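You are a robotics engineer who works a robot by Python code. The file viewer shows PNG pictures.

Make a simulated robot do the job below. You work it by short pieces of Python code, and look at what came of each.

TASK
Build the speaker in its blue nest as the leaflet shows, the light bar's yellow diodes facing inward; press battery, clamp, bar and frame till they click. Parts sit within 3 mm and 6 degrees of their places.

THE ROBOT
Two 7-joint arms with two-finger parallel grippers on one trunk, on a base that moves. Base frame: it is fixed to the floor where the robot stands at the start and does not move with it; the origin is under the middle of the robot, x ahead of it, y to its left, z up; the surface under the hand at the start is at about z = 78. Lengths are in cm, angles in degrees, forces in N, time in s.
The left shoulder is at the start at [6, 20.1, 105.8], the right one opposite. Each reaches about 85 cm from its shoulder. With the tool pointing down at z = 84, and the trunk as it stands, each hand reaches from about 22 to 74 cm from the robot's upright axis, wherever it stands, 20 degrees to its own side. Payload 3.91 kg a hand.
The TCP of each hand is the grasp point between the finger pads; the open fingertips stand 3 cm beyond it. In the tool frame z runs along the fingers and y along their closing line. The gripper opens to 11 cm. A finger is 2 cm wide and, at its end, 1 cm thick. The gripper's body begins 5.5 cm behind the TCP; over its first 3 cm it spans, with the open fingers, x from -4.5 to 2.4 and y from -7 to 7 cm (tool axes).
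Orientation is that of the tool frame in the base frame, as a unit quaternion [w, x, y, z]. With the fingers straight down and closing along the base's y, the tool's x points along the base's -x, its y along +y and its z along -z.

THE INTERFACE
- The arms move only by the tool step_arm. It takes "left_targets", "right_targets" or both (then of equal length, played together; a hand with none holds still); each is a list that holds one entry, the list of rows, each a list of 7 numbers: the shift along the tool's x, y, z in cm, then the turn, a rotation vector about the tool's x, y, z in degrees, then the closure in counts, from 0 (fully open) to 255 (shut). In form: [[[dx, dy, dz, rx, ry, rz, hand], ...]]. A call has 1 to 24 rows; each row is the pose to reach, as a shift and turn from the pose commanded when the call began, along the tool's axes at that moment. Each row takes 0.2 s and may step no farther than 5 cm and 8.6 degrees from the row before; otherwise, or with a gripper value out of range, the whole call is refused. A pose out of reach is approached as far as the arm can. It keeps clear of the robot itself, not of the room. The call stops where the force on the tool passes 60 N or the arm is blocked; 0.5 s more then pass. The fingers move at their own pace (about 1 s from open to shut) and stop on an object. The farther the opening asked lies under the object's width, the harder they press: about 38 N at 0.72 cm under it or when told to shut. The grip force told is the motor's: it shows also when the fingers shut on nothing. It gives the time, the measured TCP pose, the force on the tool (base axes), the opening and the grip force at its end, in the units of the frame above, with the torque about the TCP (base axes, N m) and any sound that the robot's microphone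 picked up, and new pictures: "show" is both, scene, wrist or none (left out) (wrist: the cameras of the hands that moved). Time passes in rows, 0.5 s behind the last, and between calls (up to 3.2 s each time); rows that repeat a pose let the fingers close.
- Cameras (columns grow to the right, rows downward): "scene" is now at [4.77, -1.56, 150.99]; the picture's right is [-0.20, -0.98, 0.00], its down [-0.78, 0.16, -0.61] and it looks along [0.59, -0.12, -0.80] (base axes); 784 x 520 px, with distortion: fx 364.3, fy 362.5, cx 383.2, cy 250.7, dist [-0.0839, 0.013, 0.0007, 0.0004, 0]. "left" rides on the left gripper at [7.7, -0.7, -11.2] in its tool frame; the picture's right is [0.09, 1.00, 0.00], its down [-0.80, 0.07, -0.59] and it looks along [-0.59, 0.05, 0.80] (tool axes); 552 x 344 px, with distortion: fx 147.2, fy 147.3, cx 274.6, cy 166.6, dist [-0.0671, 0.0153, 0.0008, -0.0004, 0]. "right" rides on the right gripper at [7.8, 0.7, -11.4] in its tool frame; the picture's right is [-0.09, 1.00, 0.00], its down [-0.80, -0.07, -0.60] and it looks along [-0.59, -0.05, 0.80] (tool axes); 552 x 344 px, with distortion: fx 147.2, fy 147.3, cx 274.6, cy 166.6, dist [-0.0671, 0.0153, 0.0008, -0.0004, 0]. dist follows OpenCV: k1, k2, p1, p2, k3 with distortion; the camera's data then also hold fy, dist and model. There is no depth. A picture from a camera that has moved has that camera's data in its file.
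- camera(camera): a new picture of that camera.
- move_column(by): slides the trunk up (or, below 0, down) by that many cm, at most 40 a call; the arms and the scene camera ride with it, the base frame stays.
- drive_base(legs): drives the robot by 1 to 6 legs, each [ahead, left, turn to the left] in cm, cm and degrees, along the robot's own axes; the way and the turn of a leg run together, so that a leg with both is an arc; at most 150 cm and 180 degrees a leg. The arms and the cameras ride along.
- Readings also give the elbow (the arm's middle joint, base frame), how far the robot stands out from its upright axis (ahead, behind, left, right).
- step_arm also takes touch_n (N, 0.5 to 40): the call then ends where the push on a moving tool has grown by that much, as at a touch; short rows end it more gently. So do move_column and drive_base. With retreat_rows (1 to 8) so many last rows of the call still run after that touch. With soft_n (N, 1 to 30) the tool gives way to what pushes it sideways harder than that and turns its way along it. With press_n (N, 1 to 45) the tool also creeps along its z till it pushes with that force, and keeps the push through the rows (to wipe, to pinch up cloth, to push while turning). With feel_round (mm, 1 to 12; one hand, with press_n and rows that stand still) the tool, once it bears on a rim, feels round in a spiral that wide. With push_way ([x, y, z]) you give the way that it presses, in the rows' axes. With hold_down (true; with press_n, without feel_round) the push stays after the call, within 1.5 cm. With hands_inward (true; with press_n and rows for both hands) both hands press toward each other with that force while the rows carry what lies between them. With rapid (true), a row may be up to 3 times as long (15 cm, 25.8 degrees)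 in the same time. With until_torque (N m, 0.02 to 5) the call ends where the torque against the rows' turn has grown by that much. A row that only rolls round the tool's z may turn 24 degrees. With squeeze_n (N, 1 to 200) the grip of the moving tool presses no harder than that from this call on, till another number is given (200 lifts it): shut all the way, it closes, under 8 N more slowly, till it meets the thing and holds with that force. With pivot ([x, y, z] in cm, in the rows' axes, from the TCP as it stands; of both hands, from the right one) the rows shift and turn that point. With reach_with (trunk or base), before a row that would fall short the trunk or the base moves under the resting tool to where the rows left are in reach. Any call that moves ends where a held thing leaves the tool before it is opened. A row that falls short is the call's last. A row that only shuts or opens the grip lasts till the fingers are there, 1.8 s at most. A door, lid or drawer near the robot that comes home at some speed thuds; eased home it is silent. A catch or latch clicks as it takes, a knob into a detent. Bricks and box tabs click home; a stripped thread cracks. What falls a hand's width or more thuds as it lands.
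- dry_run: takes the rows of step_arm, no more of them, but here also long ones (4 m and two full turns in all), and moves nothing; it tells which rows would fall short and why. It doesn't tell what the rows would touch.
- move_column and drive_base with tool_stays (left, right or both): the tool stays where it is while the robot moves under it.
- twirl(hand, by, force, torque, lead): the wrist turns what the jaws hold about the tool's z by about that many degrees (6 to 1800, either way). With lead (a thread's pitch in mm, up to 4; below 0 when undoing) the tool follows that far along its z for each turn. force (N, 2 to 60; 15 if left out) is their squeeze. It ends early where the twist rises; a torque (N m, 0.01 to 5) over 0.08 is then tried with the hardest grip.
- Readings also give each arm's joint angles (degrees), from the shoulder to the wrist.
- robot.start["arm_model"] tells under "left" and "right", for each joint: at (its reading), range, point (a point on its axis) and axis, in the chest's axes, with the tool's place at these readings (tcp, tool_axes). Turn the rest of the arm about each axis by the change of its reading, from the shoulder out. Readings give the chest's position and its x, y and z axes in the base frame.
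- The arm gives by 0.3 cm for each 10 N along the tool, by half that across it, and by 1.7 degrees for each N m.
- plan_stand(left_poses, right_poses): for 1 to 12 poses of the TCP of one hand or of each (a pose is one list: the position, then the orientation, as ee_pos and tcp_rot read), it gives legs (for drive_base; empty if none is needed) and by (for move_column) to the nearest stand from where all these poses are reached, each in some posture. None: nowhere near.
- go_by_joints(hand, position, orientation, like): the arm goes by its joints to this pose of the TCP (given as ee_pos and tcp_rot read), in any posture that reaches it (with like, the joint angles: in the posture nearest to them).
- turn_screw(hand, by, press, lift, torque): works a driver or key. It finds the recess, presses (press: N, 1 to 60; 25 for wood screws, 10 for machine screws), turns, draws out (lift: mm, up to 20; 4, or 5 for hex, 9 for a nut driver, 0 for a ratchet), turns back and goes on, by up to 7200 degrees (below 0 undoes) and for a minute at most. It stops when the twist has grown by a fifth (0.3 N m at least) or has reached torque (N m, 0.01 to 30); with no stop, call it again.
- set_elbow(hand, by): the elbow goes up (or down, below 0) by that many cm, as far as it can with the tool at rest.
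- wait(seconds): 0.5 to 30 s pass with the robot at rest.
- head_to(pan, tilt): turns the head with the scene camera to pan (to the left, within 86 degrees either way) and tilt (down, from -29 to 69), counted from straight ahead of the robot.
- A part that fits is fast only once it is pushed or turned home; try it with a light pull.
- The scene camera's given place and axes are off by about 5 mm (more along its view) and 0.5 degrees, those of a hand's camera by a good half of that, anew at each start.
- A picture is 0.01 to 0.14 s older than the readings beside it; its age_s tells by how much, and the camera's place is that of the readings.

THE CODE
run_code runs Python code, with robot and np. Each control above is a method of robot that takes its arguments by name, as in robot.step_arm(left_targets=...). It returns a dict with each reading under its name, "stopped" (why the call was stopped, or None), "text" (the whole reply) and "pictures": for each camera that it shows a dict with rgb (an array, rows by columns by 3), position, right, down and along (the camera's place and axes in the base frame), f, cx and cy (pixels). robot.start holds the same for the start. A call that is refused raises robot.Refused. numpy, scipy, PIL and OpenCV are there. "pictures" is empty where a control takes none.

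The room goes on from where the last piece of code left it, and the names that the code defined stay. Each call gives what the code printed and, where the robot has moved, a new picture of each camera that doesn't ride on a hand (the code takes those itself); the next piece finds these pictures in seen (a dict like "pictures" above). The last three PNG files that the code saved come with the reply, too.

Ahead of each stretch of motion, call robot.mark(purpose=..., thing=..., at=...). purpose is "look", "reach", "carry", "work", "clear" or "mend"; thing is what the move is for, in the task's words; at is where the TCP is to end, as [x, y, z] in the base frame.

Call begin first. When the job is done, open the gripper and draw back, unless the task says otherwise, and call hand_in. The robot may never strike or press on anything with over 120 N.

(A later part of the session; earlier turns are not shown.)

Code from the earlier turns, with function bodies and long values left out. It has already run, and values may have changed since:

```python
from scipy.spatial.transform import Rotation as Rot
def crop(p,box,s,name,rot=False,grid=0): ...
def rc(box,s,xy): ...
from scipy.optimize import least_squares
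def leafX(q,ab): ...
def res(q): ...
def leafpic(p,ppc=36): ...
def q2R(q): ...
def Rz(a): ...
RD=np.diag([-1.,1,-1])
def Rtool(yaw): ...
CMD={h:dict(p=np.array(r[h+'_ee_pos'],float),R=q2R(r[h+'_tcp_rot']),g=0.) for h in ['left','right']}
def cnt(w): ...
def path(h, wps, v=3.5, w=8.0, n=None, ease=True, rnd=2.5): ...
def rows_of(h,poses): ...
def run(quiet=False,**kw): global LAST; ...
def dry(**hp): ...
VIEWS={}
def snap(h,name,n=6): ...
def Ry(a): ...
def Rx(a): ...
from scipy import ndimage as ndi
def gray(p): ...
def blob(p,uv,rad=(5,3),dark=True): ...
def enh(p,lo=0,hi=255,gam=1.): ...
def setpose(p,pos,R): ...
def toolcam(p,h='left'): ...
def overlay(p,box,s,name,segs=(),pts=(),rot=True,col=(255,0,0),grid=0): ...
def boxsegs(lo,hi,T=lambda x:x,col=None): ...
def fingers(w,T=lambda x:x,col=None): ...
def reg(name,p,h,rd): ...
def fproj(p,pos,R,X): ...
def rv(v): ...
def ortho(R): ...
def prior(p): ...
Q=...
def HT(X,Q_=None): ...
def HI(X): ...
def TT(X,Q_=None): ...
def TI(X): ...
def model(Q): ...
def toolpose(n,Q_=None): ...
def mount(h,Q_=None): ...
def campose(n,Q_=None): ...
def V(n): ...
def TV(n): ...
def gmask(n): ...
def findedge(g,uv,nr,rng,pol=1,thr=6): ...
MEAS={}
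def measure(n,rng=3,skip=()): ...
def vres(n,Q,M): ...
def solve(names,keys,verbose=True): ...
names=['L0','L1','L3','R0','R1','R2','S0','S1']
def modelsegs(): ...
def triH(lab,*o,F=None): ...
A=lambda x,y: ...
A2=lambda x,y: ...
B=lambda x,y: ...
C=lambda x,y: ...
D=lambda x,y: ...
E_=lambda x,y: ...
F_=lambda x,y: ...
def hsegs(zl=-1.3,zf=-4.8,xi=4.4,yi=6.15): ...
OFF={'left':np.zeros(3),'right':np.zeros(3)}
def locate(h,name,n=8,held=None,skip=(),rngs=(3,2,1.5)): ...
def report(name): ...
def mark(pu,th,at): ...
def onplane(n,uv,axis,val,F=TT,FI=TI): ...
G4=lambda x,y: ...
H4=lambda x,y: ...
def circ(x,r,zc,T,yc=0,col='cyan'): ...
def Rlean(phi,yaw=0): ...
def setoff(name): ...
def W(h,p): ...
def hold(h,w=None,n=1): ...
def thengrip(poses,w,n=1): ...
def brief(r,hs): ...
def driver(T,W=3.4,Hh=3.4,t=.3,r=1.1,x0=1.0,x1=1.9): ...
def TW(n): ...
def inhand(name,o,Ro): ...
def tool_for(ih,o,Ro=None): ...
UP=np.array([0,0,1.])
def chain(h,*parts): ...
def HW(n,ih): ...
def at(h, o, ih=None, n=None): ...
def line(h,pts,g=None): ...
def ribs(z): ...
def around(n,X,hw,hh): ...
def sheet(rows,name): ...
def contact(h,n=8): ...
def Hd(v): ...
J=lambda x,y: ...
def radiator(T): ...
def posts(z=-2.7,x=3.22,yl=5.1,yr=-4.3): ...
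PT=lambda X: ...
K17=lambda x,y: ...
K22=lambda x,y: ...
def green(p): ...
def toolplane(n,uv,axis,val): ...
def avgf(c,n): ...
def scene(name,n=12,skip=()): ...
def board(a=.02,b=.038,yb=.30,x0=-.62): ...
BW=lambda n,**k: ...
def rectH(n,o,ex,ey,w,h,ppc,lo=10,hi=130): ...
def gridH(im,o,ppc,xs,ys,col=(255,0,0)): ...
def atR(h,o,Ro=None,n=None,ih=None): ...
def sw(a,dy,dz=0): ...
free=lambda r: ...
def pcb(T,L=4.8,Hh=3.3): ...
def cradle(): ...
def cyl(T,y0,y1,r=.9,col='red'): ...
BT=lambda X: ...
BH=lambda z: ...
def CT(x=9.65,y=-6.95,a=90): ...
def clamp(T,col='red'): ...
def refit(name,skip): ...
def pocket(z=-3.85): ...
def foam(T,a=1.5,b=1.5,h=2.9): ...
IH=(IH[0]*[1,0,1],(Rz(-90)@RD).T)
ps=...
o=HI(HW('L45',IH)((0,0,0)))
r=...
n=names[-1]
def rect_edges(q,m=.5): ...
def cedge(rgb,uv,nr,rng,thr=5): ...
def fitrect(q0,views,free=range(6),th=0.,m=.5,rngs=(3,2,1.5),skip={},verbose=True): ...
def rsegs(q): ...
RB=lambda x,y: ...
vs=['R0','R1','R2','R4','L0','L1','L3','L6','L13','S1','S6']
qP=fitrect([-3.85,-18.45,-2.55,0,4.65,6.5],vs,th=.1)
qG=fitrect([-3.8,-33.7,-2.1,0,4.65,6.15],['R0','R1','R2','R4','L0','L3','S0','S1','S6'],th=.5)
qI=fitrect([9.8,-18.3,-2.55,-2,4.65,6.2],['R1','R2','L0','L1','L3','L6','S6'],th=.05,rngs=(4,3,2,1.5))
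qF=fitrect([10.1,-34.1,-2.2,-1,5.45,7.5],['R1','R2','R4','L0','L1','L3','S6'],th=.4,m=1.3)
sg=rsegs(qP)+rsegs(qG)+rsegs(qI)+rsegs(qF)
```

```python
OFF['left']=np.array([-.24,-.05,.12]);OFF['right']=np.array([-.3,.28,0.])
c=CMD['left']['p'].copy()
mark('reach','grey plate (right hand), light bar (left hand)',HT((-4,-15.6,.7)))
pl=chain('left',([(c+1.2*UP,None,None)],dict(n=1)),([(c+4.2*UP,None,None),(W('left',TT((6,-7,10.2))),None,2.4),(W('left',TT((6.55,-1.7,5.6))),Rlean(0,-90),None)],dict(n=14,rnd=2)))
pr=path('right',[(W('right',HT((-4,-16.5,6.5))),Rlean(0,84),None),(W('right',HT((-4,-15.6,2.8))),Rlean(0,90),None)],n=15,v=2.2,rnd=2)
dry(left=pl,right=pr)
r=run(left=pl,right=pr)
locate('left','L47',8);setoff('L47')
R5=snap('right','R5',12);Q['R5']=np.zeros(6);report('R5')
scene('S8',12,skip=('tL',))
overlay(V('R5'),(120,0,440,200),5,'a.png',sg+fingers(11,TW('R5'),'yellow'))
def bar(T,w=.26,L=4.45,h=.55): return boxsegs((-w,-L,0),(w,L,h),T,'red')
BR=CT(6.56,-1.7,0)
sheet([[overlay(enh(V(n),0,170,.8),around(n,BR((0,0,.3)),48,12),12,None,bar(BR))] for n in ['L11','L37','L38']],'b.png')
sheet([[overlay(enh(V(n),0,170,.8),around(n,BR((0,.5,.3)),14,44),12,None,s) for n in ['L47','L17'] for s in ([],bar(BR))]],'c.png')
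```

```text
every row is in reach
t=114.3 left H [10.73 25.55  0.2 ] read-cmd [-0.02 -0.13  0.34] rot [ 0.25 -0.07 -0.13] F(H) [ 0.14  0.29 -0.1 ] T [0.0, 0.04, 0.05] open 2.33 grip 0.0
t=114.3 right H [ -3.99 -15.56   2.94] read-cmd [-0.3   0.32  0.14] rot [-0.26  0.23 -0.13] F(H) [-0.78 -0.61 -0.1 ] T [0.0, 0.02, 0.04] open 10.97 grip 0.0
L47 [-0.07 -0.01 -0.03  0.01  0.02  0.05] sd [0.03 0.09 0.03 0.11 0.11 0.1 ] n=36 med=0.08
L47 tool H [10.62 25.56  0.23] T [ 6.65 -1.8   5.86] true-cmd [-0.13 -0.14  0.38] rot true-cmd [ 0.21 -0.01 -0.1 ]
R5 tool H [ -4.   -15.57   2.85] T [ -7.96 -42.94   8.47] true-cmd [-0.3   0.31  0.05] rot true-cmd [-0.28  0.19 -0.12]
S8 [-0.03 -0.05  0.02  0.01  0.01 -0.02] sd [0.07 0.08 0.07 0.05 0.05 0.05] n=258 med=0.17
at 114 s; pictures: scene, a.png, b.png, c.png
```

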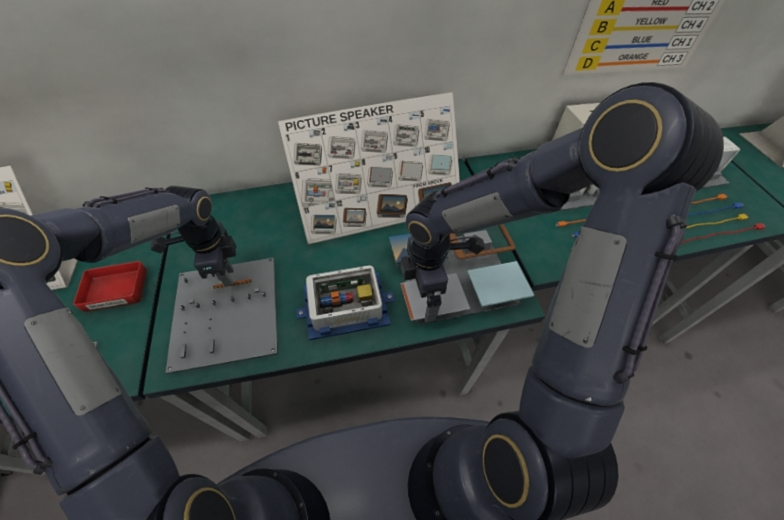

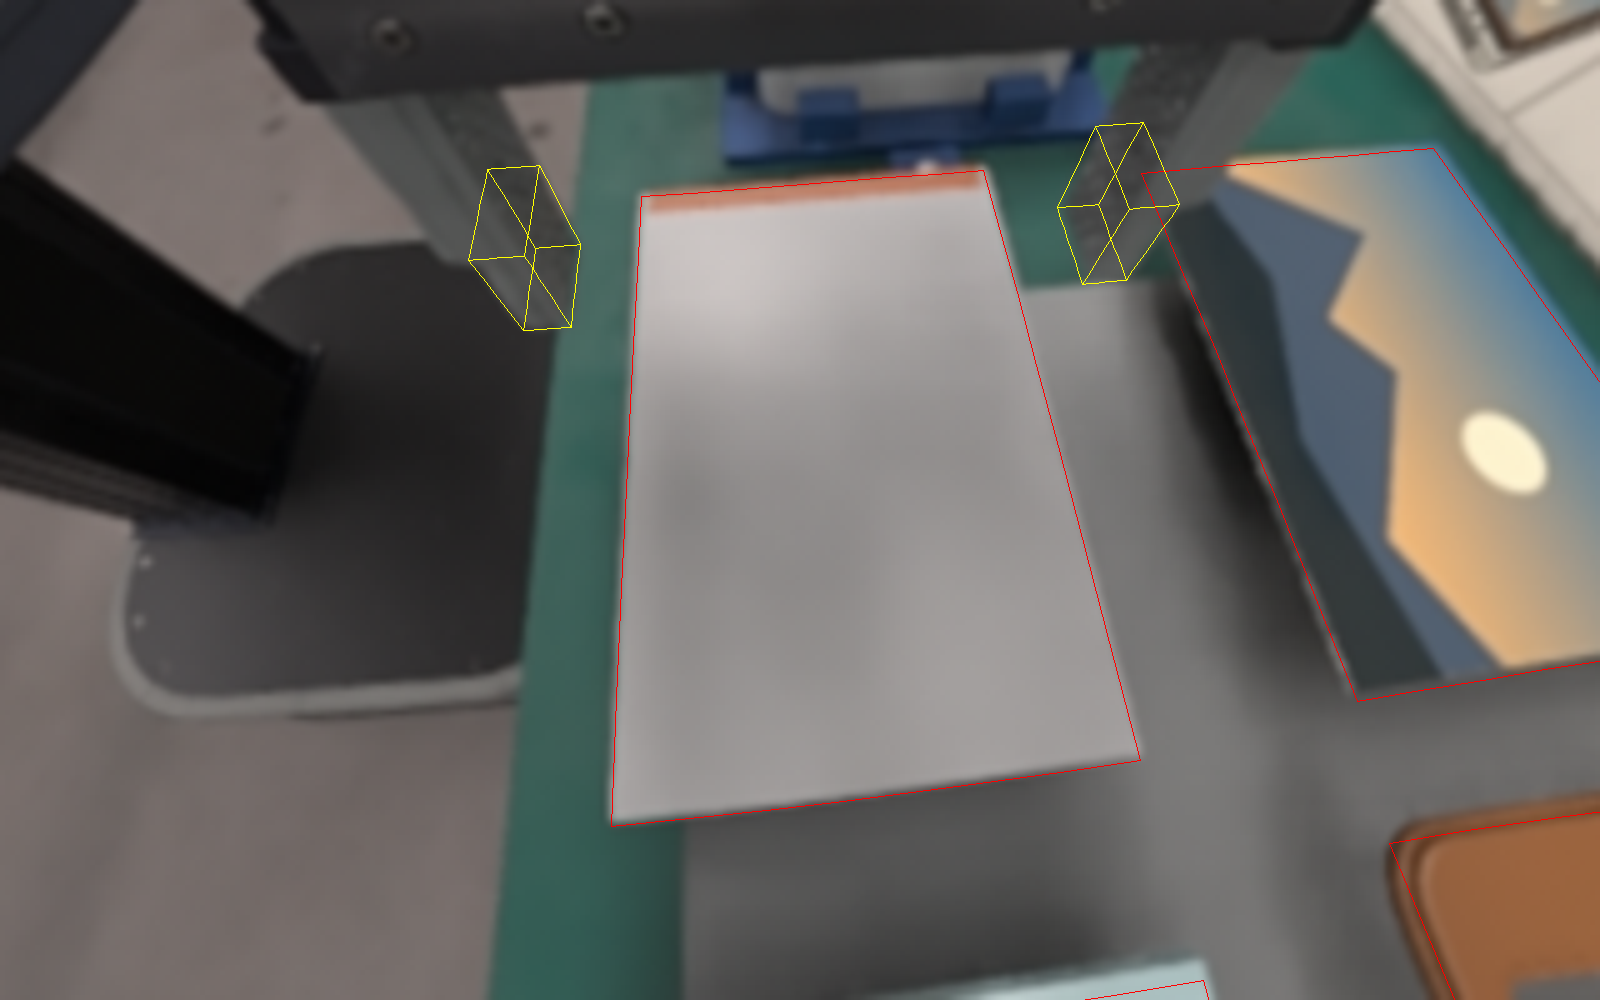

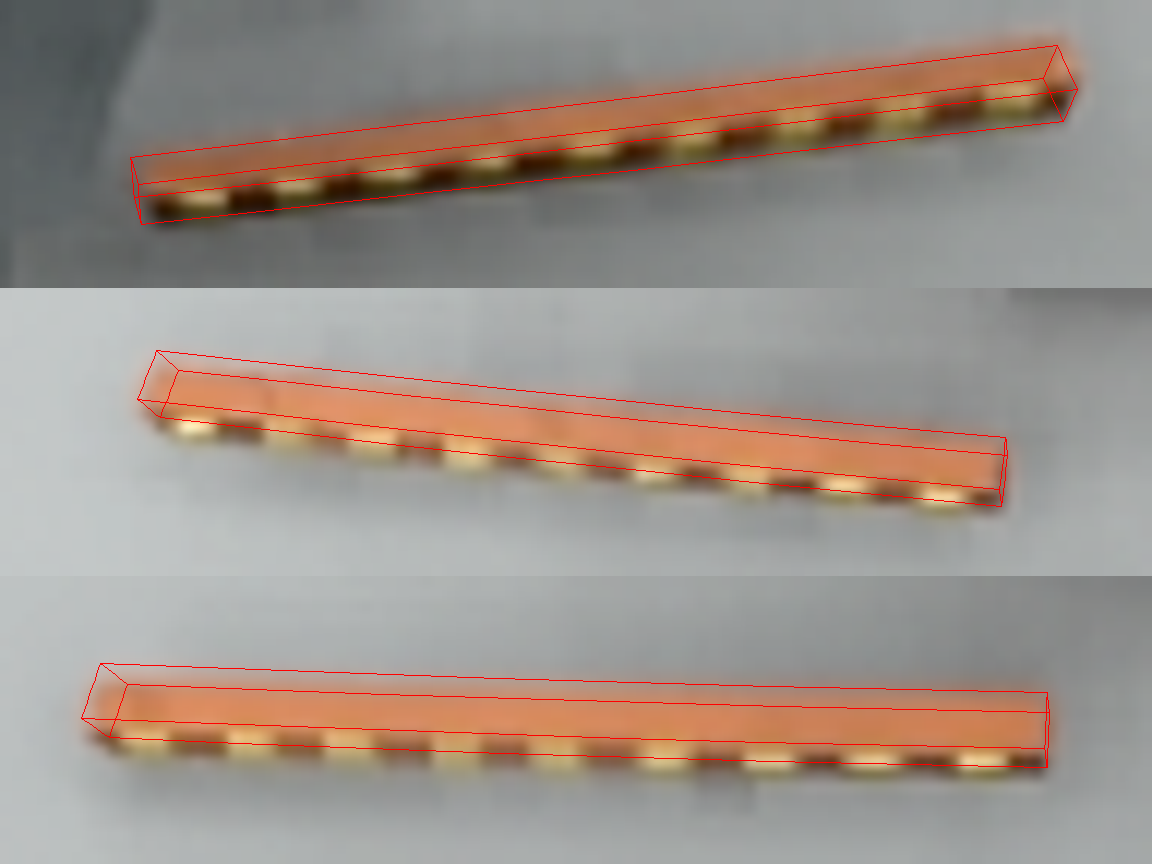

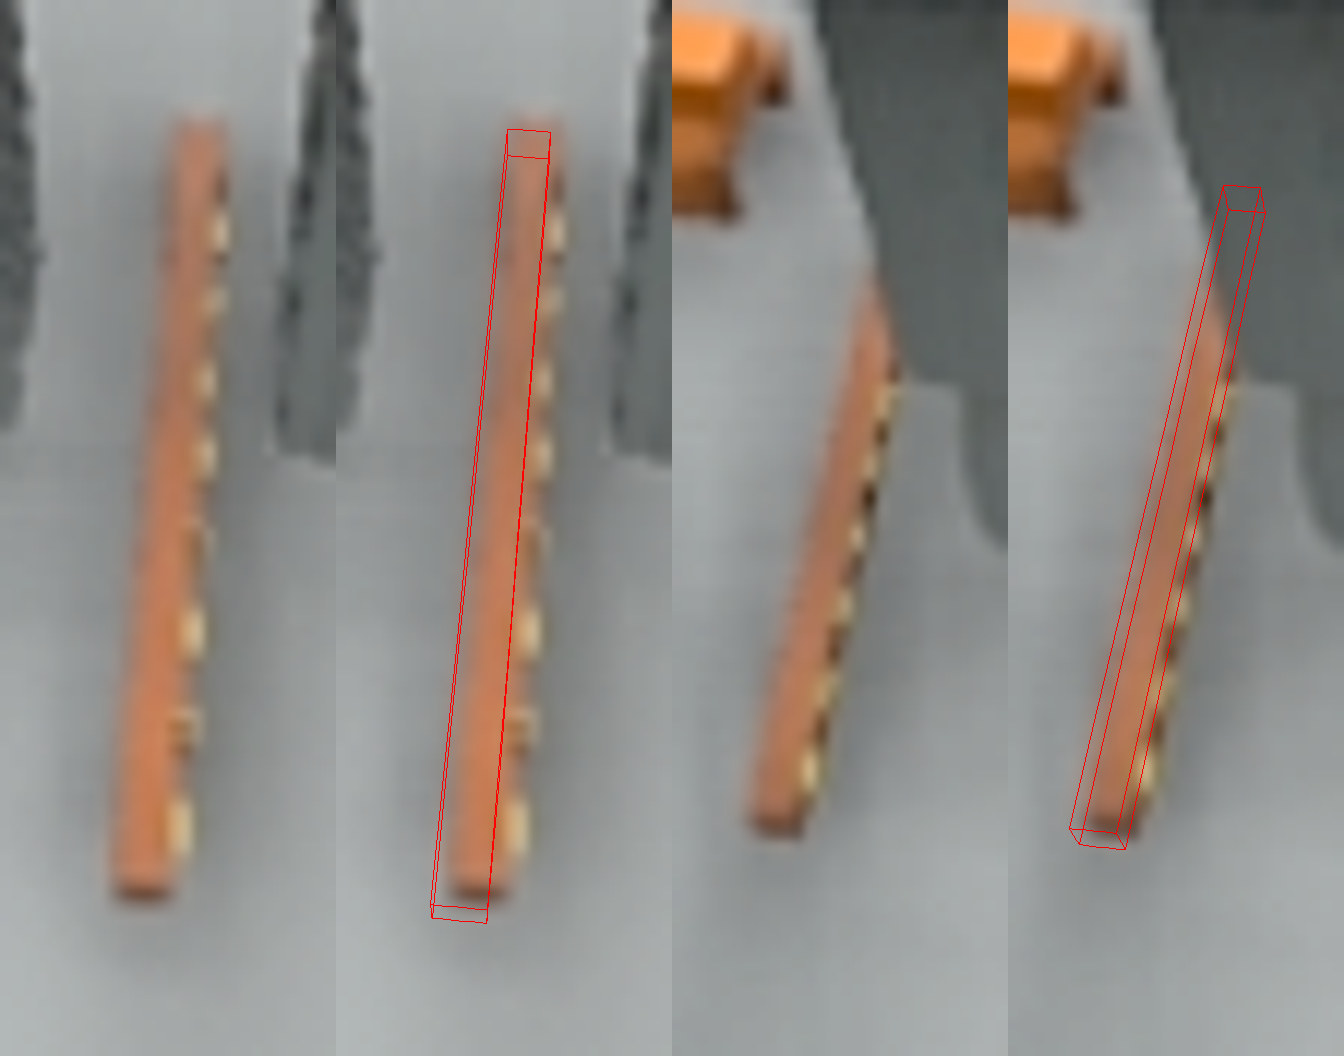

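```python
q5=fitrect([-4,-18.6,-1.9,0,4.59,6.41],['R5'],free=[0,1,2,3],th=.1)
q5b=fitrect([-4,-18.6,-1.9,0,4.59,6.41,0,0],['R5'],free=[0,1,2,3,5,6,7],th=.1)
qi=fitrect([9.5,-18.6,-2.0,0,4.55,6.08],['R5'],free=[0,1,2,3],th=.05)
sheet([[overlay(enh(V('R5'),0,130,.7),bx,12,None,s) for bx in [(308,125,368,185),(178,130,238,190)]] for s in ([],fingers(10.97,TW('R5'),'yellow'))],'a.png')
overlay(enh(V('S8'),0,170,.7),(300,255,385,330),12,'b.png',foam(lambda X:HT(X+[.38,-4.2,-4.8]),h=2.95),rot=False)
```

```text
[ -3.99 -18.54  -1.8    0.05   4.59   6.41] R5F:0.1(24) R5N:0.0(24) R5L:-0.1(23) R5R:-0.1(24)
[ -4.   -18.54  -1.78   0.04   4.59   6.4   -0.18  -0.34] R5F:0.0(24) R5N:-0.0(24) R5L:0.0(23) R5R:-0.0(24)
[  9.68 -18.49  -2.04   0.02   4.55   6.08] R5F:0.0(24) R5N:0.2(6) R5L:-0.1(12) R5R:-0.0(23)
at 114 s; pictures: a.png, b.png
```

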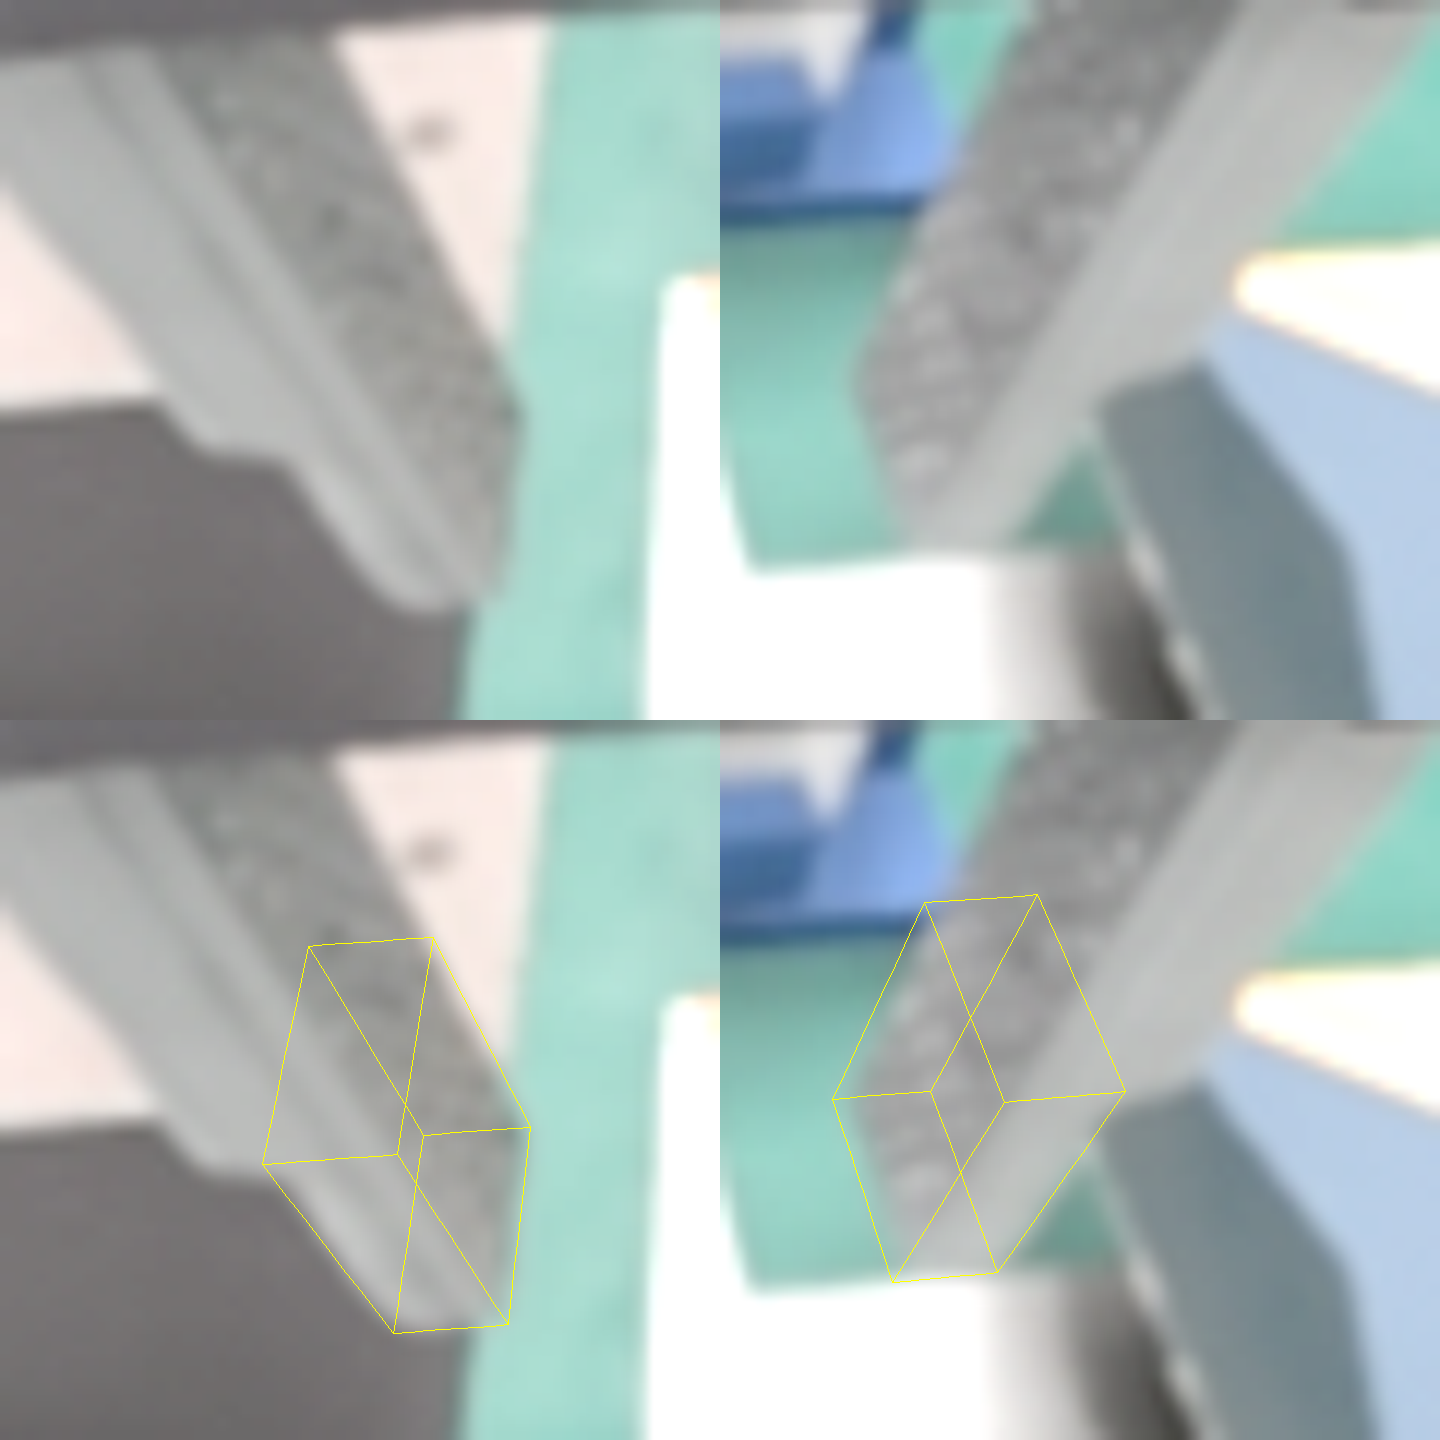

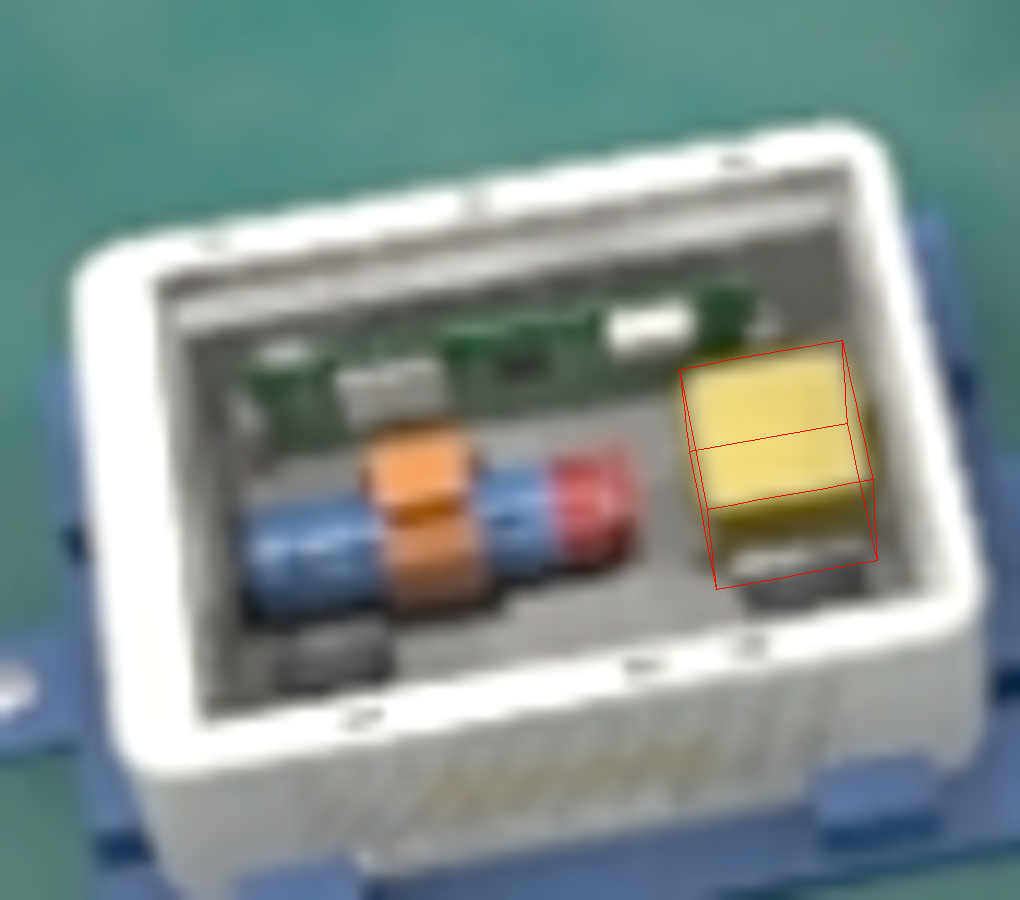

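```python
c=CMD['right']['p'].copy()
ps=path('right',[(c-2.17*UP,None,10.4)],n=3)
r=run(right=thengrip(ps+[ps[-1]],0),squeeze_n=22)
R6=snap('right','R6',8);Q['R6']=np.zeros(6);report('R6')
q6=fitrect([-4,-18.55,-1.85,0,4.59,6.41],['R6'],free=[0,1,2,3],th=.1)
assert 8.9<r['right_opening']<9.35
IH=inhand('R6',HT(q6[:3]),Rz(Q['H'][3]+q6[3]));print(IH[0],np.degrees(Rot.from_matrix(Rz(90)@RD@IH[1]).as_rotvec()))
TILT=5.0
def Rflat(t=TILT): return Rz(Q['H'][3])@Rx(t)
t1,R1_=tool_for(IH,HT((0,.15,1.45)),Rflat())
mark('carry','grey plate',t1-1.2*UP)
c=CMD['right']['p']
ps=chain('right',([(c+1.0*UP,None,None)],dict(n=1)),([(c+4.2*UP,None,None),(W('right',t1+.8*UP+Hd((0,-1.5,0))),R1_,None),(W('right',t1),None,None)],dict(v=2.8,rnd=1.6)))
r=run(right=ps)
R7=snap('right','R7',12);Q['R7']=np.zeros(6);report('R7')
def rectq(n,a,b,ih=None):
    f=HW(n,ih or IH);o=f((0,0,0));R=Rz(-Q['H'][3])@np.stack([f(e)-o for e in np.eye(3)],1);e=Rot.from_matrix(R).as_euler('ZXY',degrees=True);return np.r_[HI(o),e[0],a,b,e[1],e[2]]
print(rectq('R7',4.59,6.41))
overlay(V('R7'),(170,0,380,195),6,'a.png',modelsegs()+rsegs(rectq('R7',4.59,6.41)));crop(V('R7'),(170,0,380,195),6,'b.png',rot=True)
```

```text
t=117.1 right H [ -4.01 -15.47   0.8 ] read-cmd [-0.33  0.41  0.17] rot [-0.17  0.15 -0.21] F(H) [-0.22 -0.98  2.2 ] T [0.02, -0.03, -0.02] open 9.13 grip 21.8
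  !! None ['left_mean force: [-0.05, 0.14, 0.01]', 'right_mean force: [-0.08, -0.12, 0.55]']
R6 tool H [ -4.05 -15.46   0.71] T [ -8.01 -42.83   6.34] true-cmd [-0.37  0.42  0.08] rot true-cmd [-0.21  0.19 -0.23]
[ -4.02 -18.43  -1.81   0.04   4.59   6.41] R6F:0.1(14) R6N:0.2(14) R6L:-0.1(24) R6R:-0.0(24)
[ 2.97 -0.05  2.54] [ 0.19 -0.21  0.25]
t=119.6 right H [0.23 2.88 4.37] read-cmd [-0.04  0.29  0.14] rot [-0.01  0.05 -0.02] F(H) [ 0.31  0.06 -0.7 ] T [0.0, 0.03, 0.05] open 9.13 grip 21.7
R7 tool H [0.12 2.83 4.34] T [ -3.84 -24.54   9.97] true-cmd [-0.15  0.24  0.12] rot true-cmd [-0.06  0.03  0.01]
[0.15 0.09 1.57 0.01 4.59 6.41 4.95 0.04]
at 120 s; pictures: scene, a.png, b.png
```

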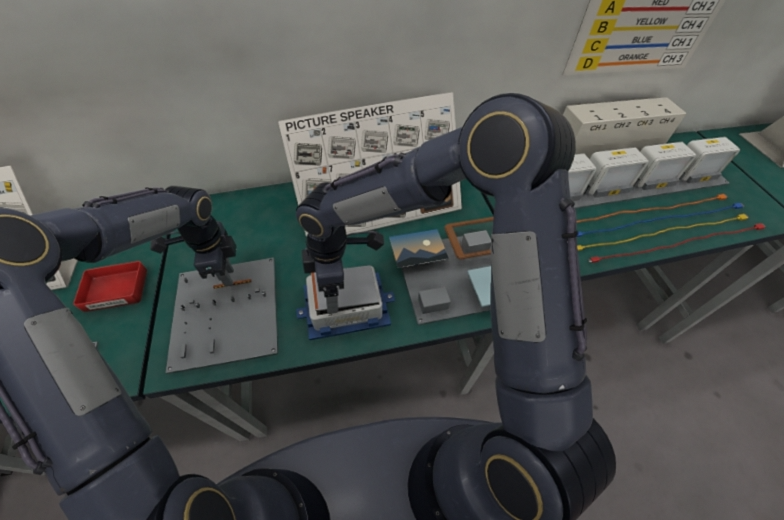

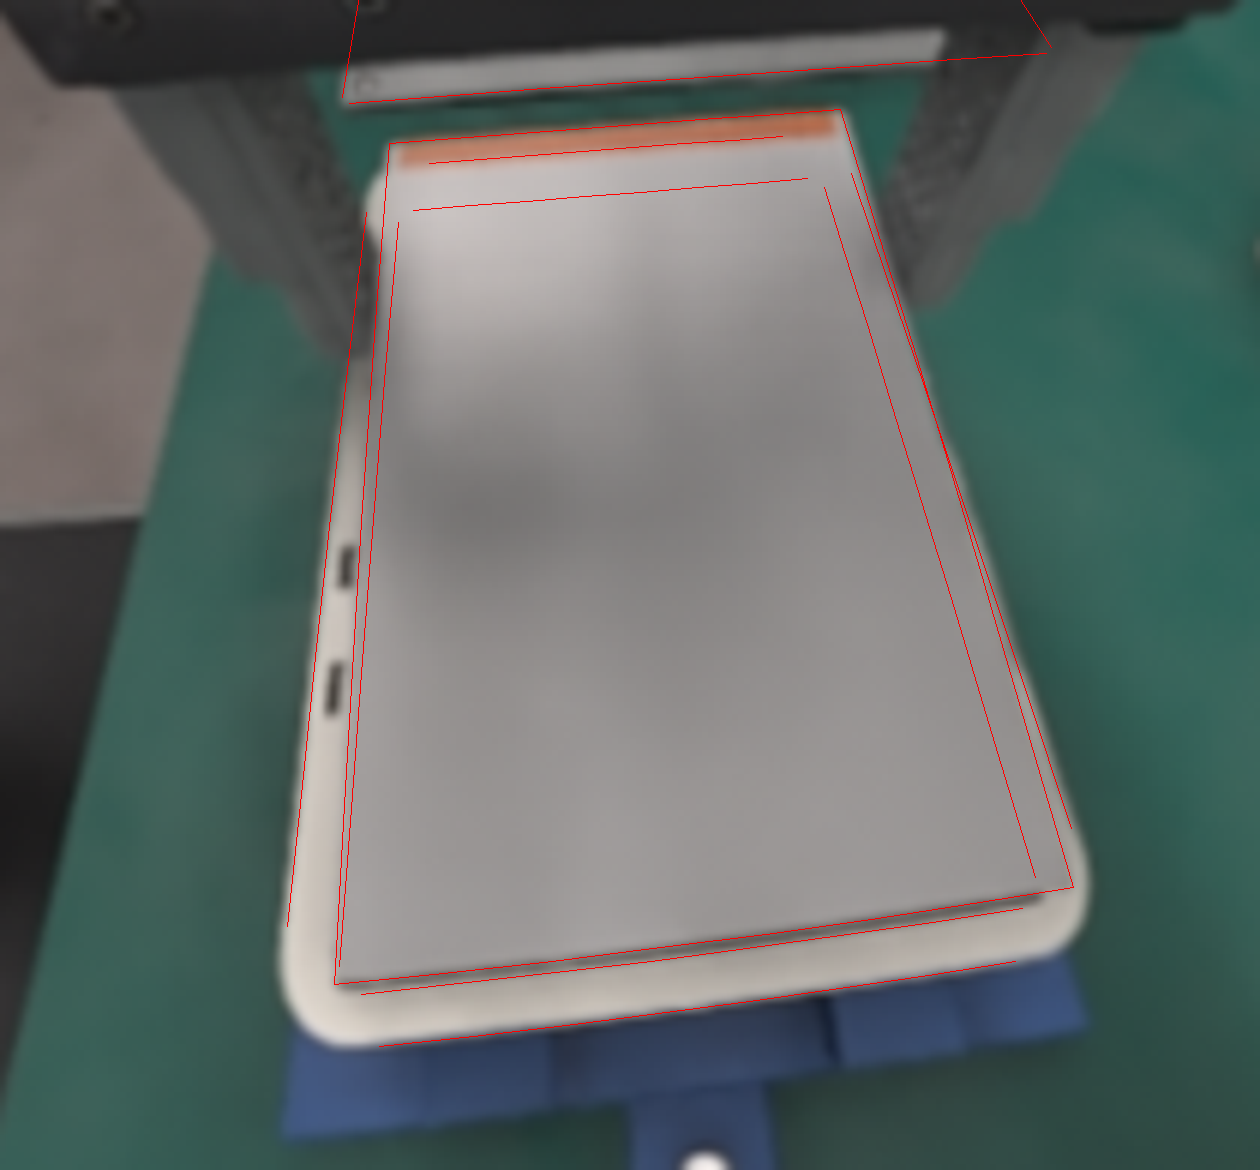

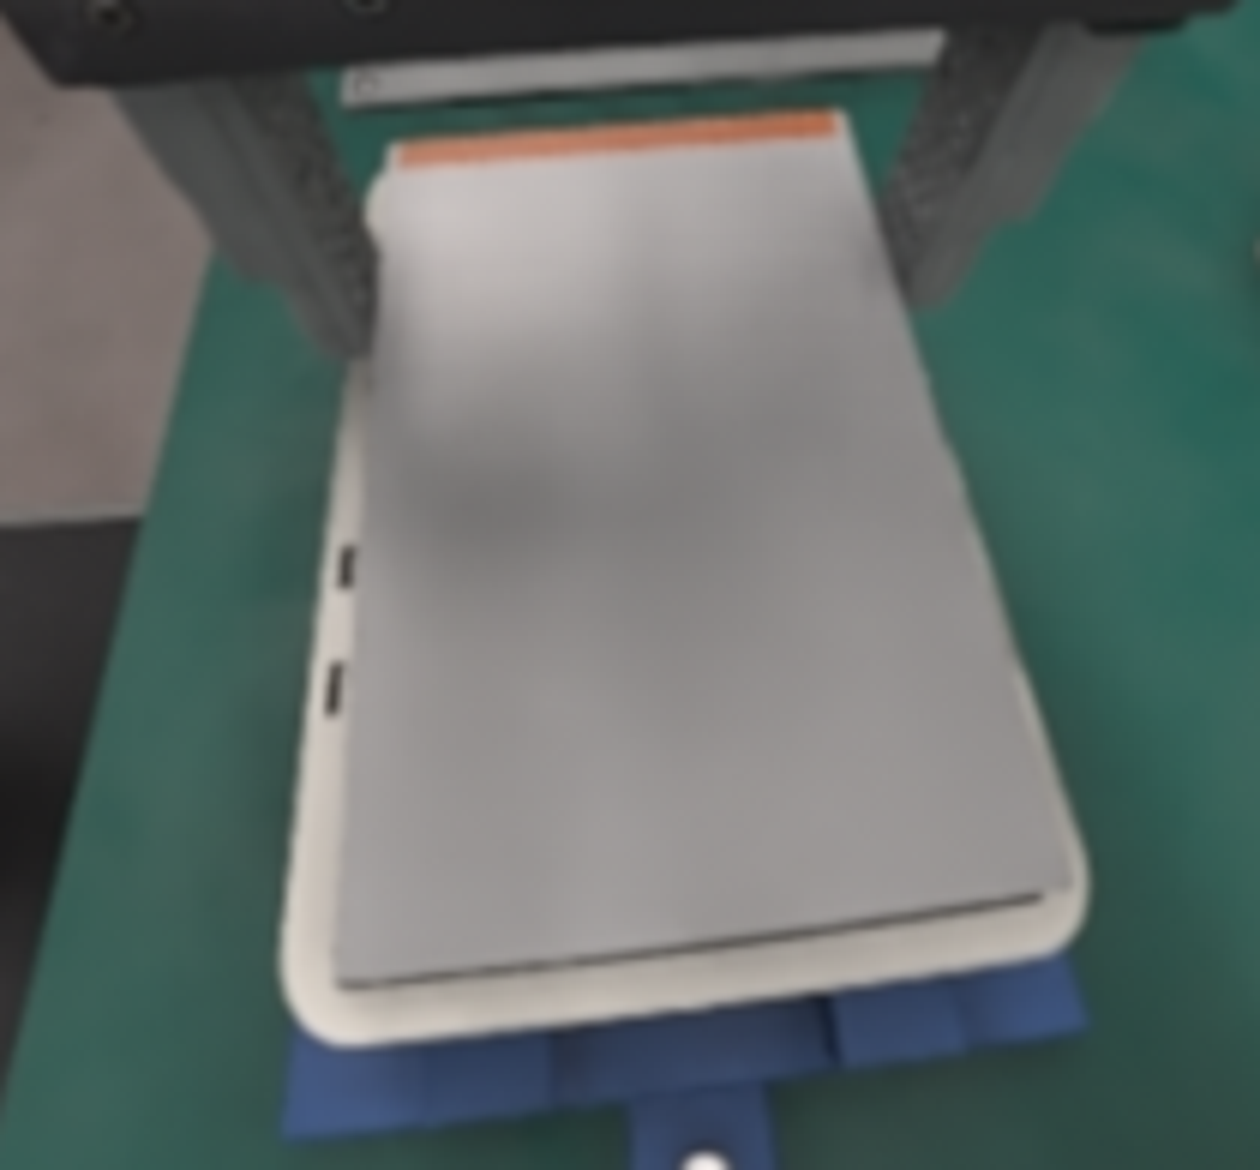

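```python
_model0=model
Q['rc']=np.array([1.0])
def model(Q):
    out,P=_model0(Q);x1,x0,y1,y0=Q['Hout'];r=Q['rc'][0];E={}
    for nm,cx,cy,sx,sy in [('FR',x1-r,y0+r,1,-1),('NR',x0+r,y0+r,-1,-1),('FL',x1-r,y1-r,1,1),('NL',x0+r,y1-r,-1,1)]:
        for i,a in enumerate(np.radians([5,25,45,65,85])):
            n_=np.array([sx*np.cos(a),sy*np.sin(a),0]);t=np.array([-n_[1],n_[0],0])*.1;c=np.array([cx,cy,0])+r*n_
            E[f'c{nm}{i}']=[c-t,c+t,c-n_,c]
    out.update(zip(E,HT(np.array(list(E.values())),Q)));return out,P
_measure0=measure
def measure(n,rng=3,skip=()):
    p=VIEWS[n];keys=list(model(Q)[0])+[f'h{i}' for i in range(6)]
    sk=[k for k in keys if (not k.startswith(p['only']) if 'only' in p else k[0]=='c')]
    _measure0(n,rng,list(skip)+sk)
    MEAS[n]=([(k,t[::8],z[::8],nr[::8]) if k[0]=='c' else (k,t,z,nr) for k,t,z,nr in MEAS[n][0]],MEAS[n][1])
VIEWS['L3']['only']=('i','o','t','h','c');VIEWS['L33']['only']=('i','o','h','cFR','cNR')
for rng in (2,1.5):
    for n in ('L3','L33'): measure(n,rng)
    solve(['L3','L33'],['rc'],False)
print(Q['rc'])
def fitonly(n,only,rngs=(3,2,1.5)):
    VIEWS[n]['only']=only
    for rng in rngs: measure(n,rng);solve([n],[],rng==rngs[-1])
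    if n not in names: names.append(n)
    report(n)
fitonly('R7',('oN','oR','h4','h5','cFR','cNR'))
q7=fitrect(rectq('R7',4.59,6.41),['R7'],free=[0,1,2,3,6],th=.1);print(rectq('R7',4.59,6.41))
overlay(V('R7'),(170,0,380,195),6,'a.png',modelsegs()+rsegs(rectq('R7',4.59,6.41)))
```

```text
[1.09]
R7 [-0.02 -0.04 -0.1   0.05  0.01  0.14] sd [0.02 0.01 0.02 0.11 0.12 0.06] n=73 med=0.18
R7 tool H [0.1  2.79 4.25] T [ -3.87 -24.58   9.87] true-cmd [-0.16  0.2   0.02] rot true-cmd [-0.01  0.05  0.15]
[ 0.16 -0.03  1.7   0.18  4.59  6.41  3.37  0.05] R7F:-0.1(16) R7N:0.0(13) R7L:0.0(24) R7R:0.0(24)
[0.13 0.05 1.47 0.14 4.59 6.41 5.   0.05]
at 120 s; pictures: a.png
```

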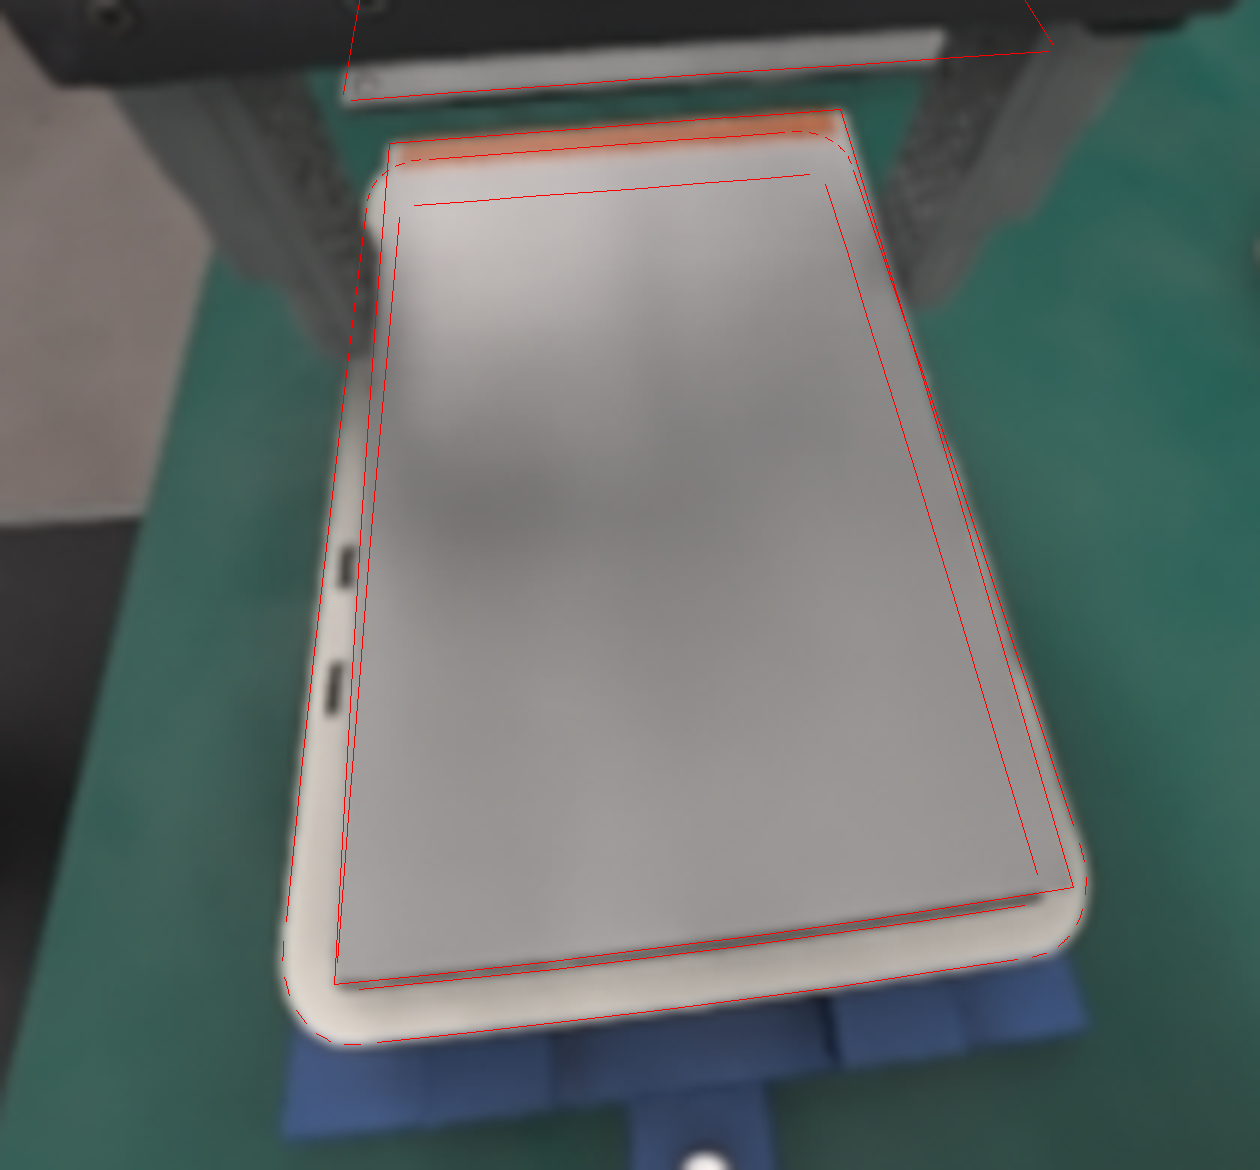

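```python
ps=[atR('right',o,Rflat(t),'R7') for o,t in [((.03,.06,1.3),6),((.02,.06,1.1),7),((.02,.06,.9),7),((.02,.06,.72),7),((.02,.04,.55),7),((.02,-.02,.42),7),((.02,-.07,.3),7)]]
r=run(right=ps,touch_n=3)
def look(name,only,n=10):
    snap('right',name,n);Q[name]=np.zeros(6);fitonly(name,only)
look('R8',('oN','oR','oF','h2','h4','h5','cFR','cNR'))
q8=fitrect(rectq('R8',4.59,6.41),['R8'],free=[0,1,2,3,6],th=.1);print(rectq('R8',4.59,6.41))
overlay(V('R8'),(170,0,380,195),6,'a.png',modelsegs()+[(s,'cyan') for s in rsegs(rectq('R8',4.59,6.41))]);crop(V('R8'),(170,0,380,195),6,'b.png',rot=True)
```

```text
t=121.6 right H [-0.18  2.62  3.36] read-cmd [-0.34  0.21  0.21] rot [-0.33  0.38 -0.34] F(H) [ 0.07 -0.21  1.  ] T [-0.06, -0.03, 0.04] open 9.13 grip 22.3
  !! stopped in row 7 (right hand): the force on the tool changed by as much as was asked; the commanded pose now lies on the row's line, as far along as the tool got ["stopped in row 7 (right hand): the force on the tool changed by as much as was asked; the commanded pose now lies on the row's line, as far along as the tool got"]
R8 [ 0.07  0.03 -0.02  0.02 -0.03  0.11] sd [0.01 0.01 0.02 0.11 0.12 0.05] n=88 med=0.18
R8 tool H [-0.2   2.65  3.26] T [ -4.16 -24.72   8.88] true-cmd [-0.02  0.03 -0.1 ] rot true-cmd [-0.31  0.3  -0.2 ]
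[-0.19 -0.08  0.97  0.08  4.59  6.41  3.76  0.29] R8F:-0.1(14) R8N:-0.0(13) R8L:0.0(24) R8R:0.0(24)
[-0.2  -0.01  0.4  -0.38  4.59  6.41  6.73  0.29]
at 122 s; pictures: scene, a.png, b.png
```

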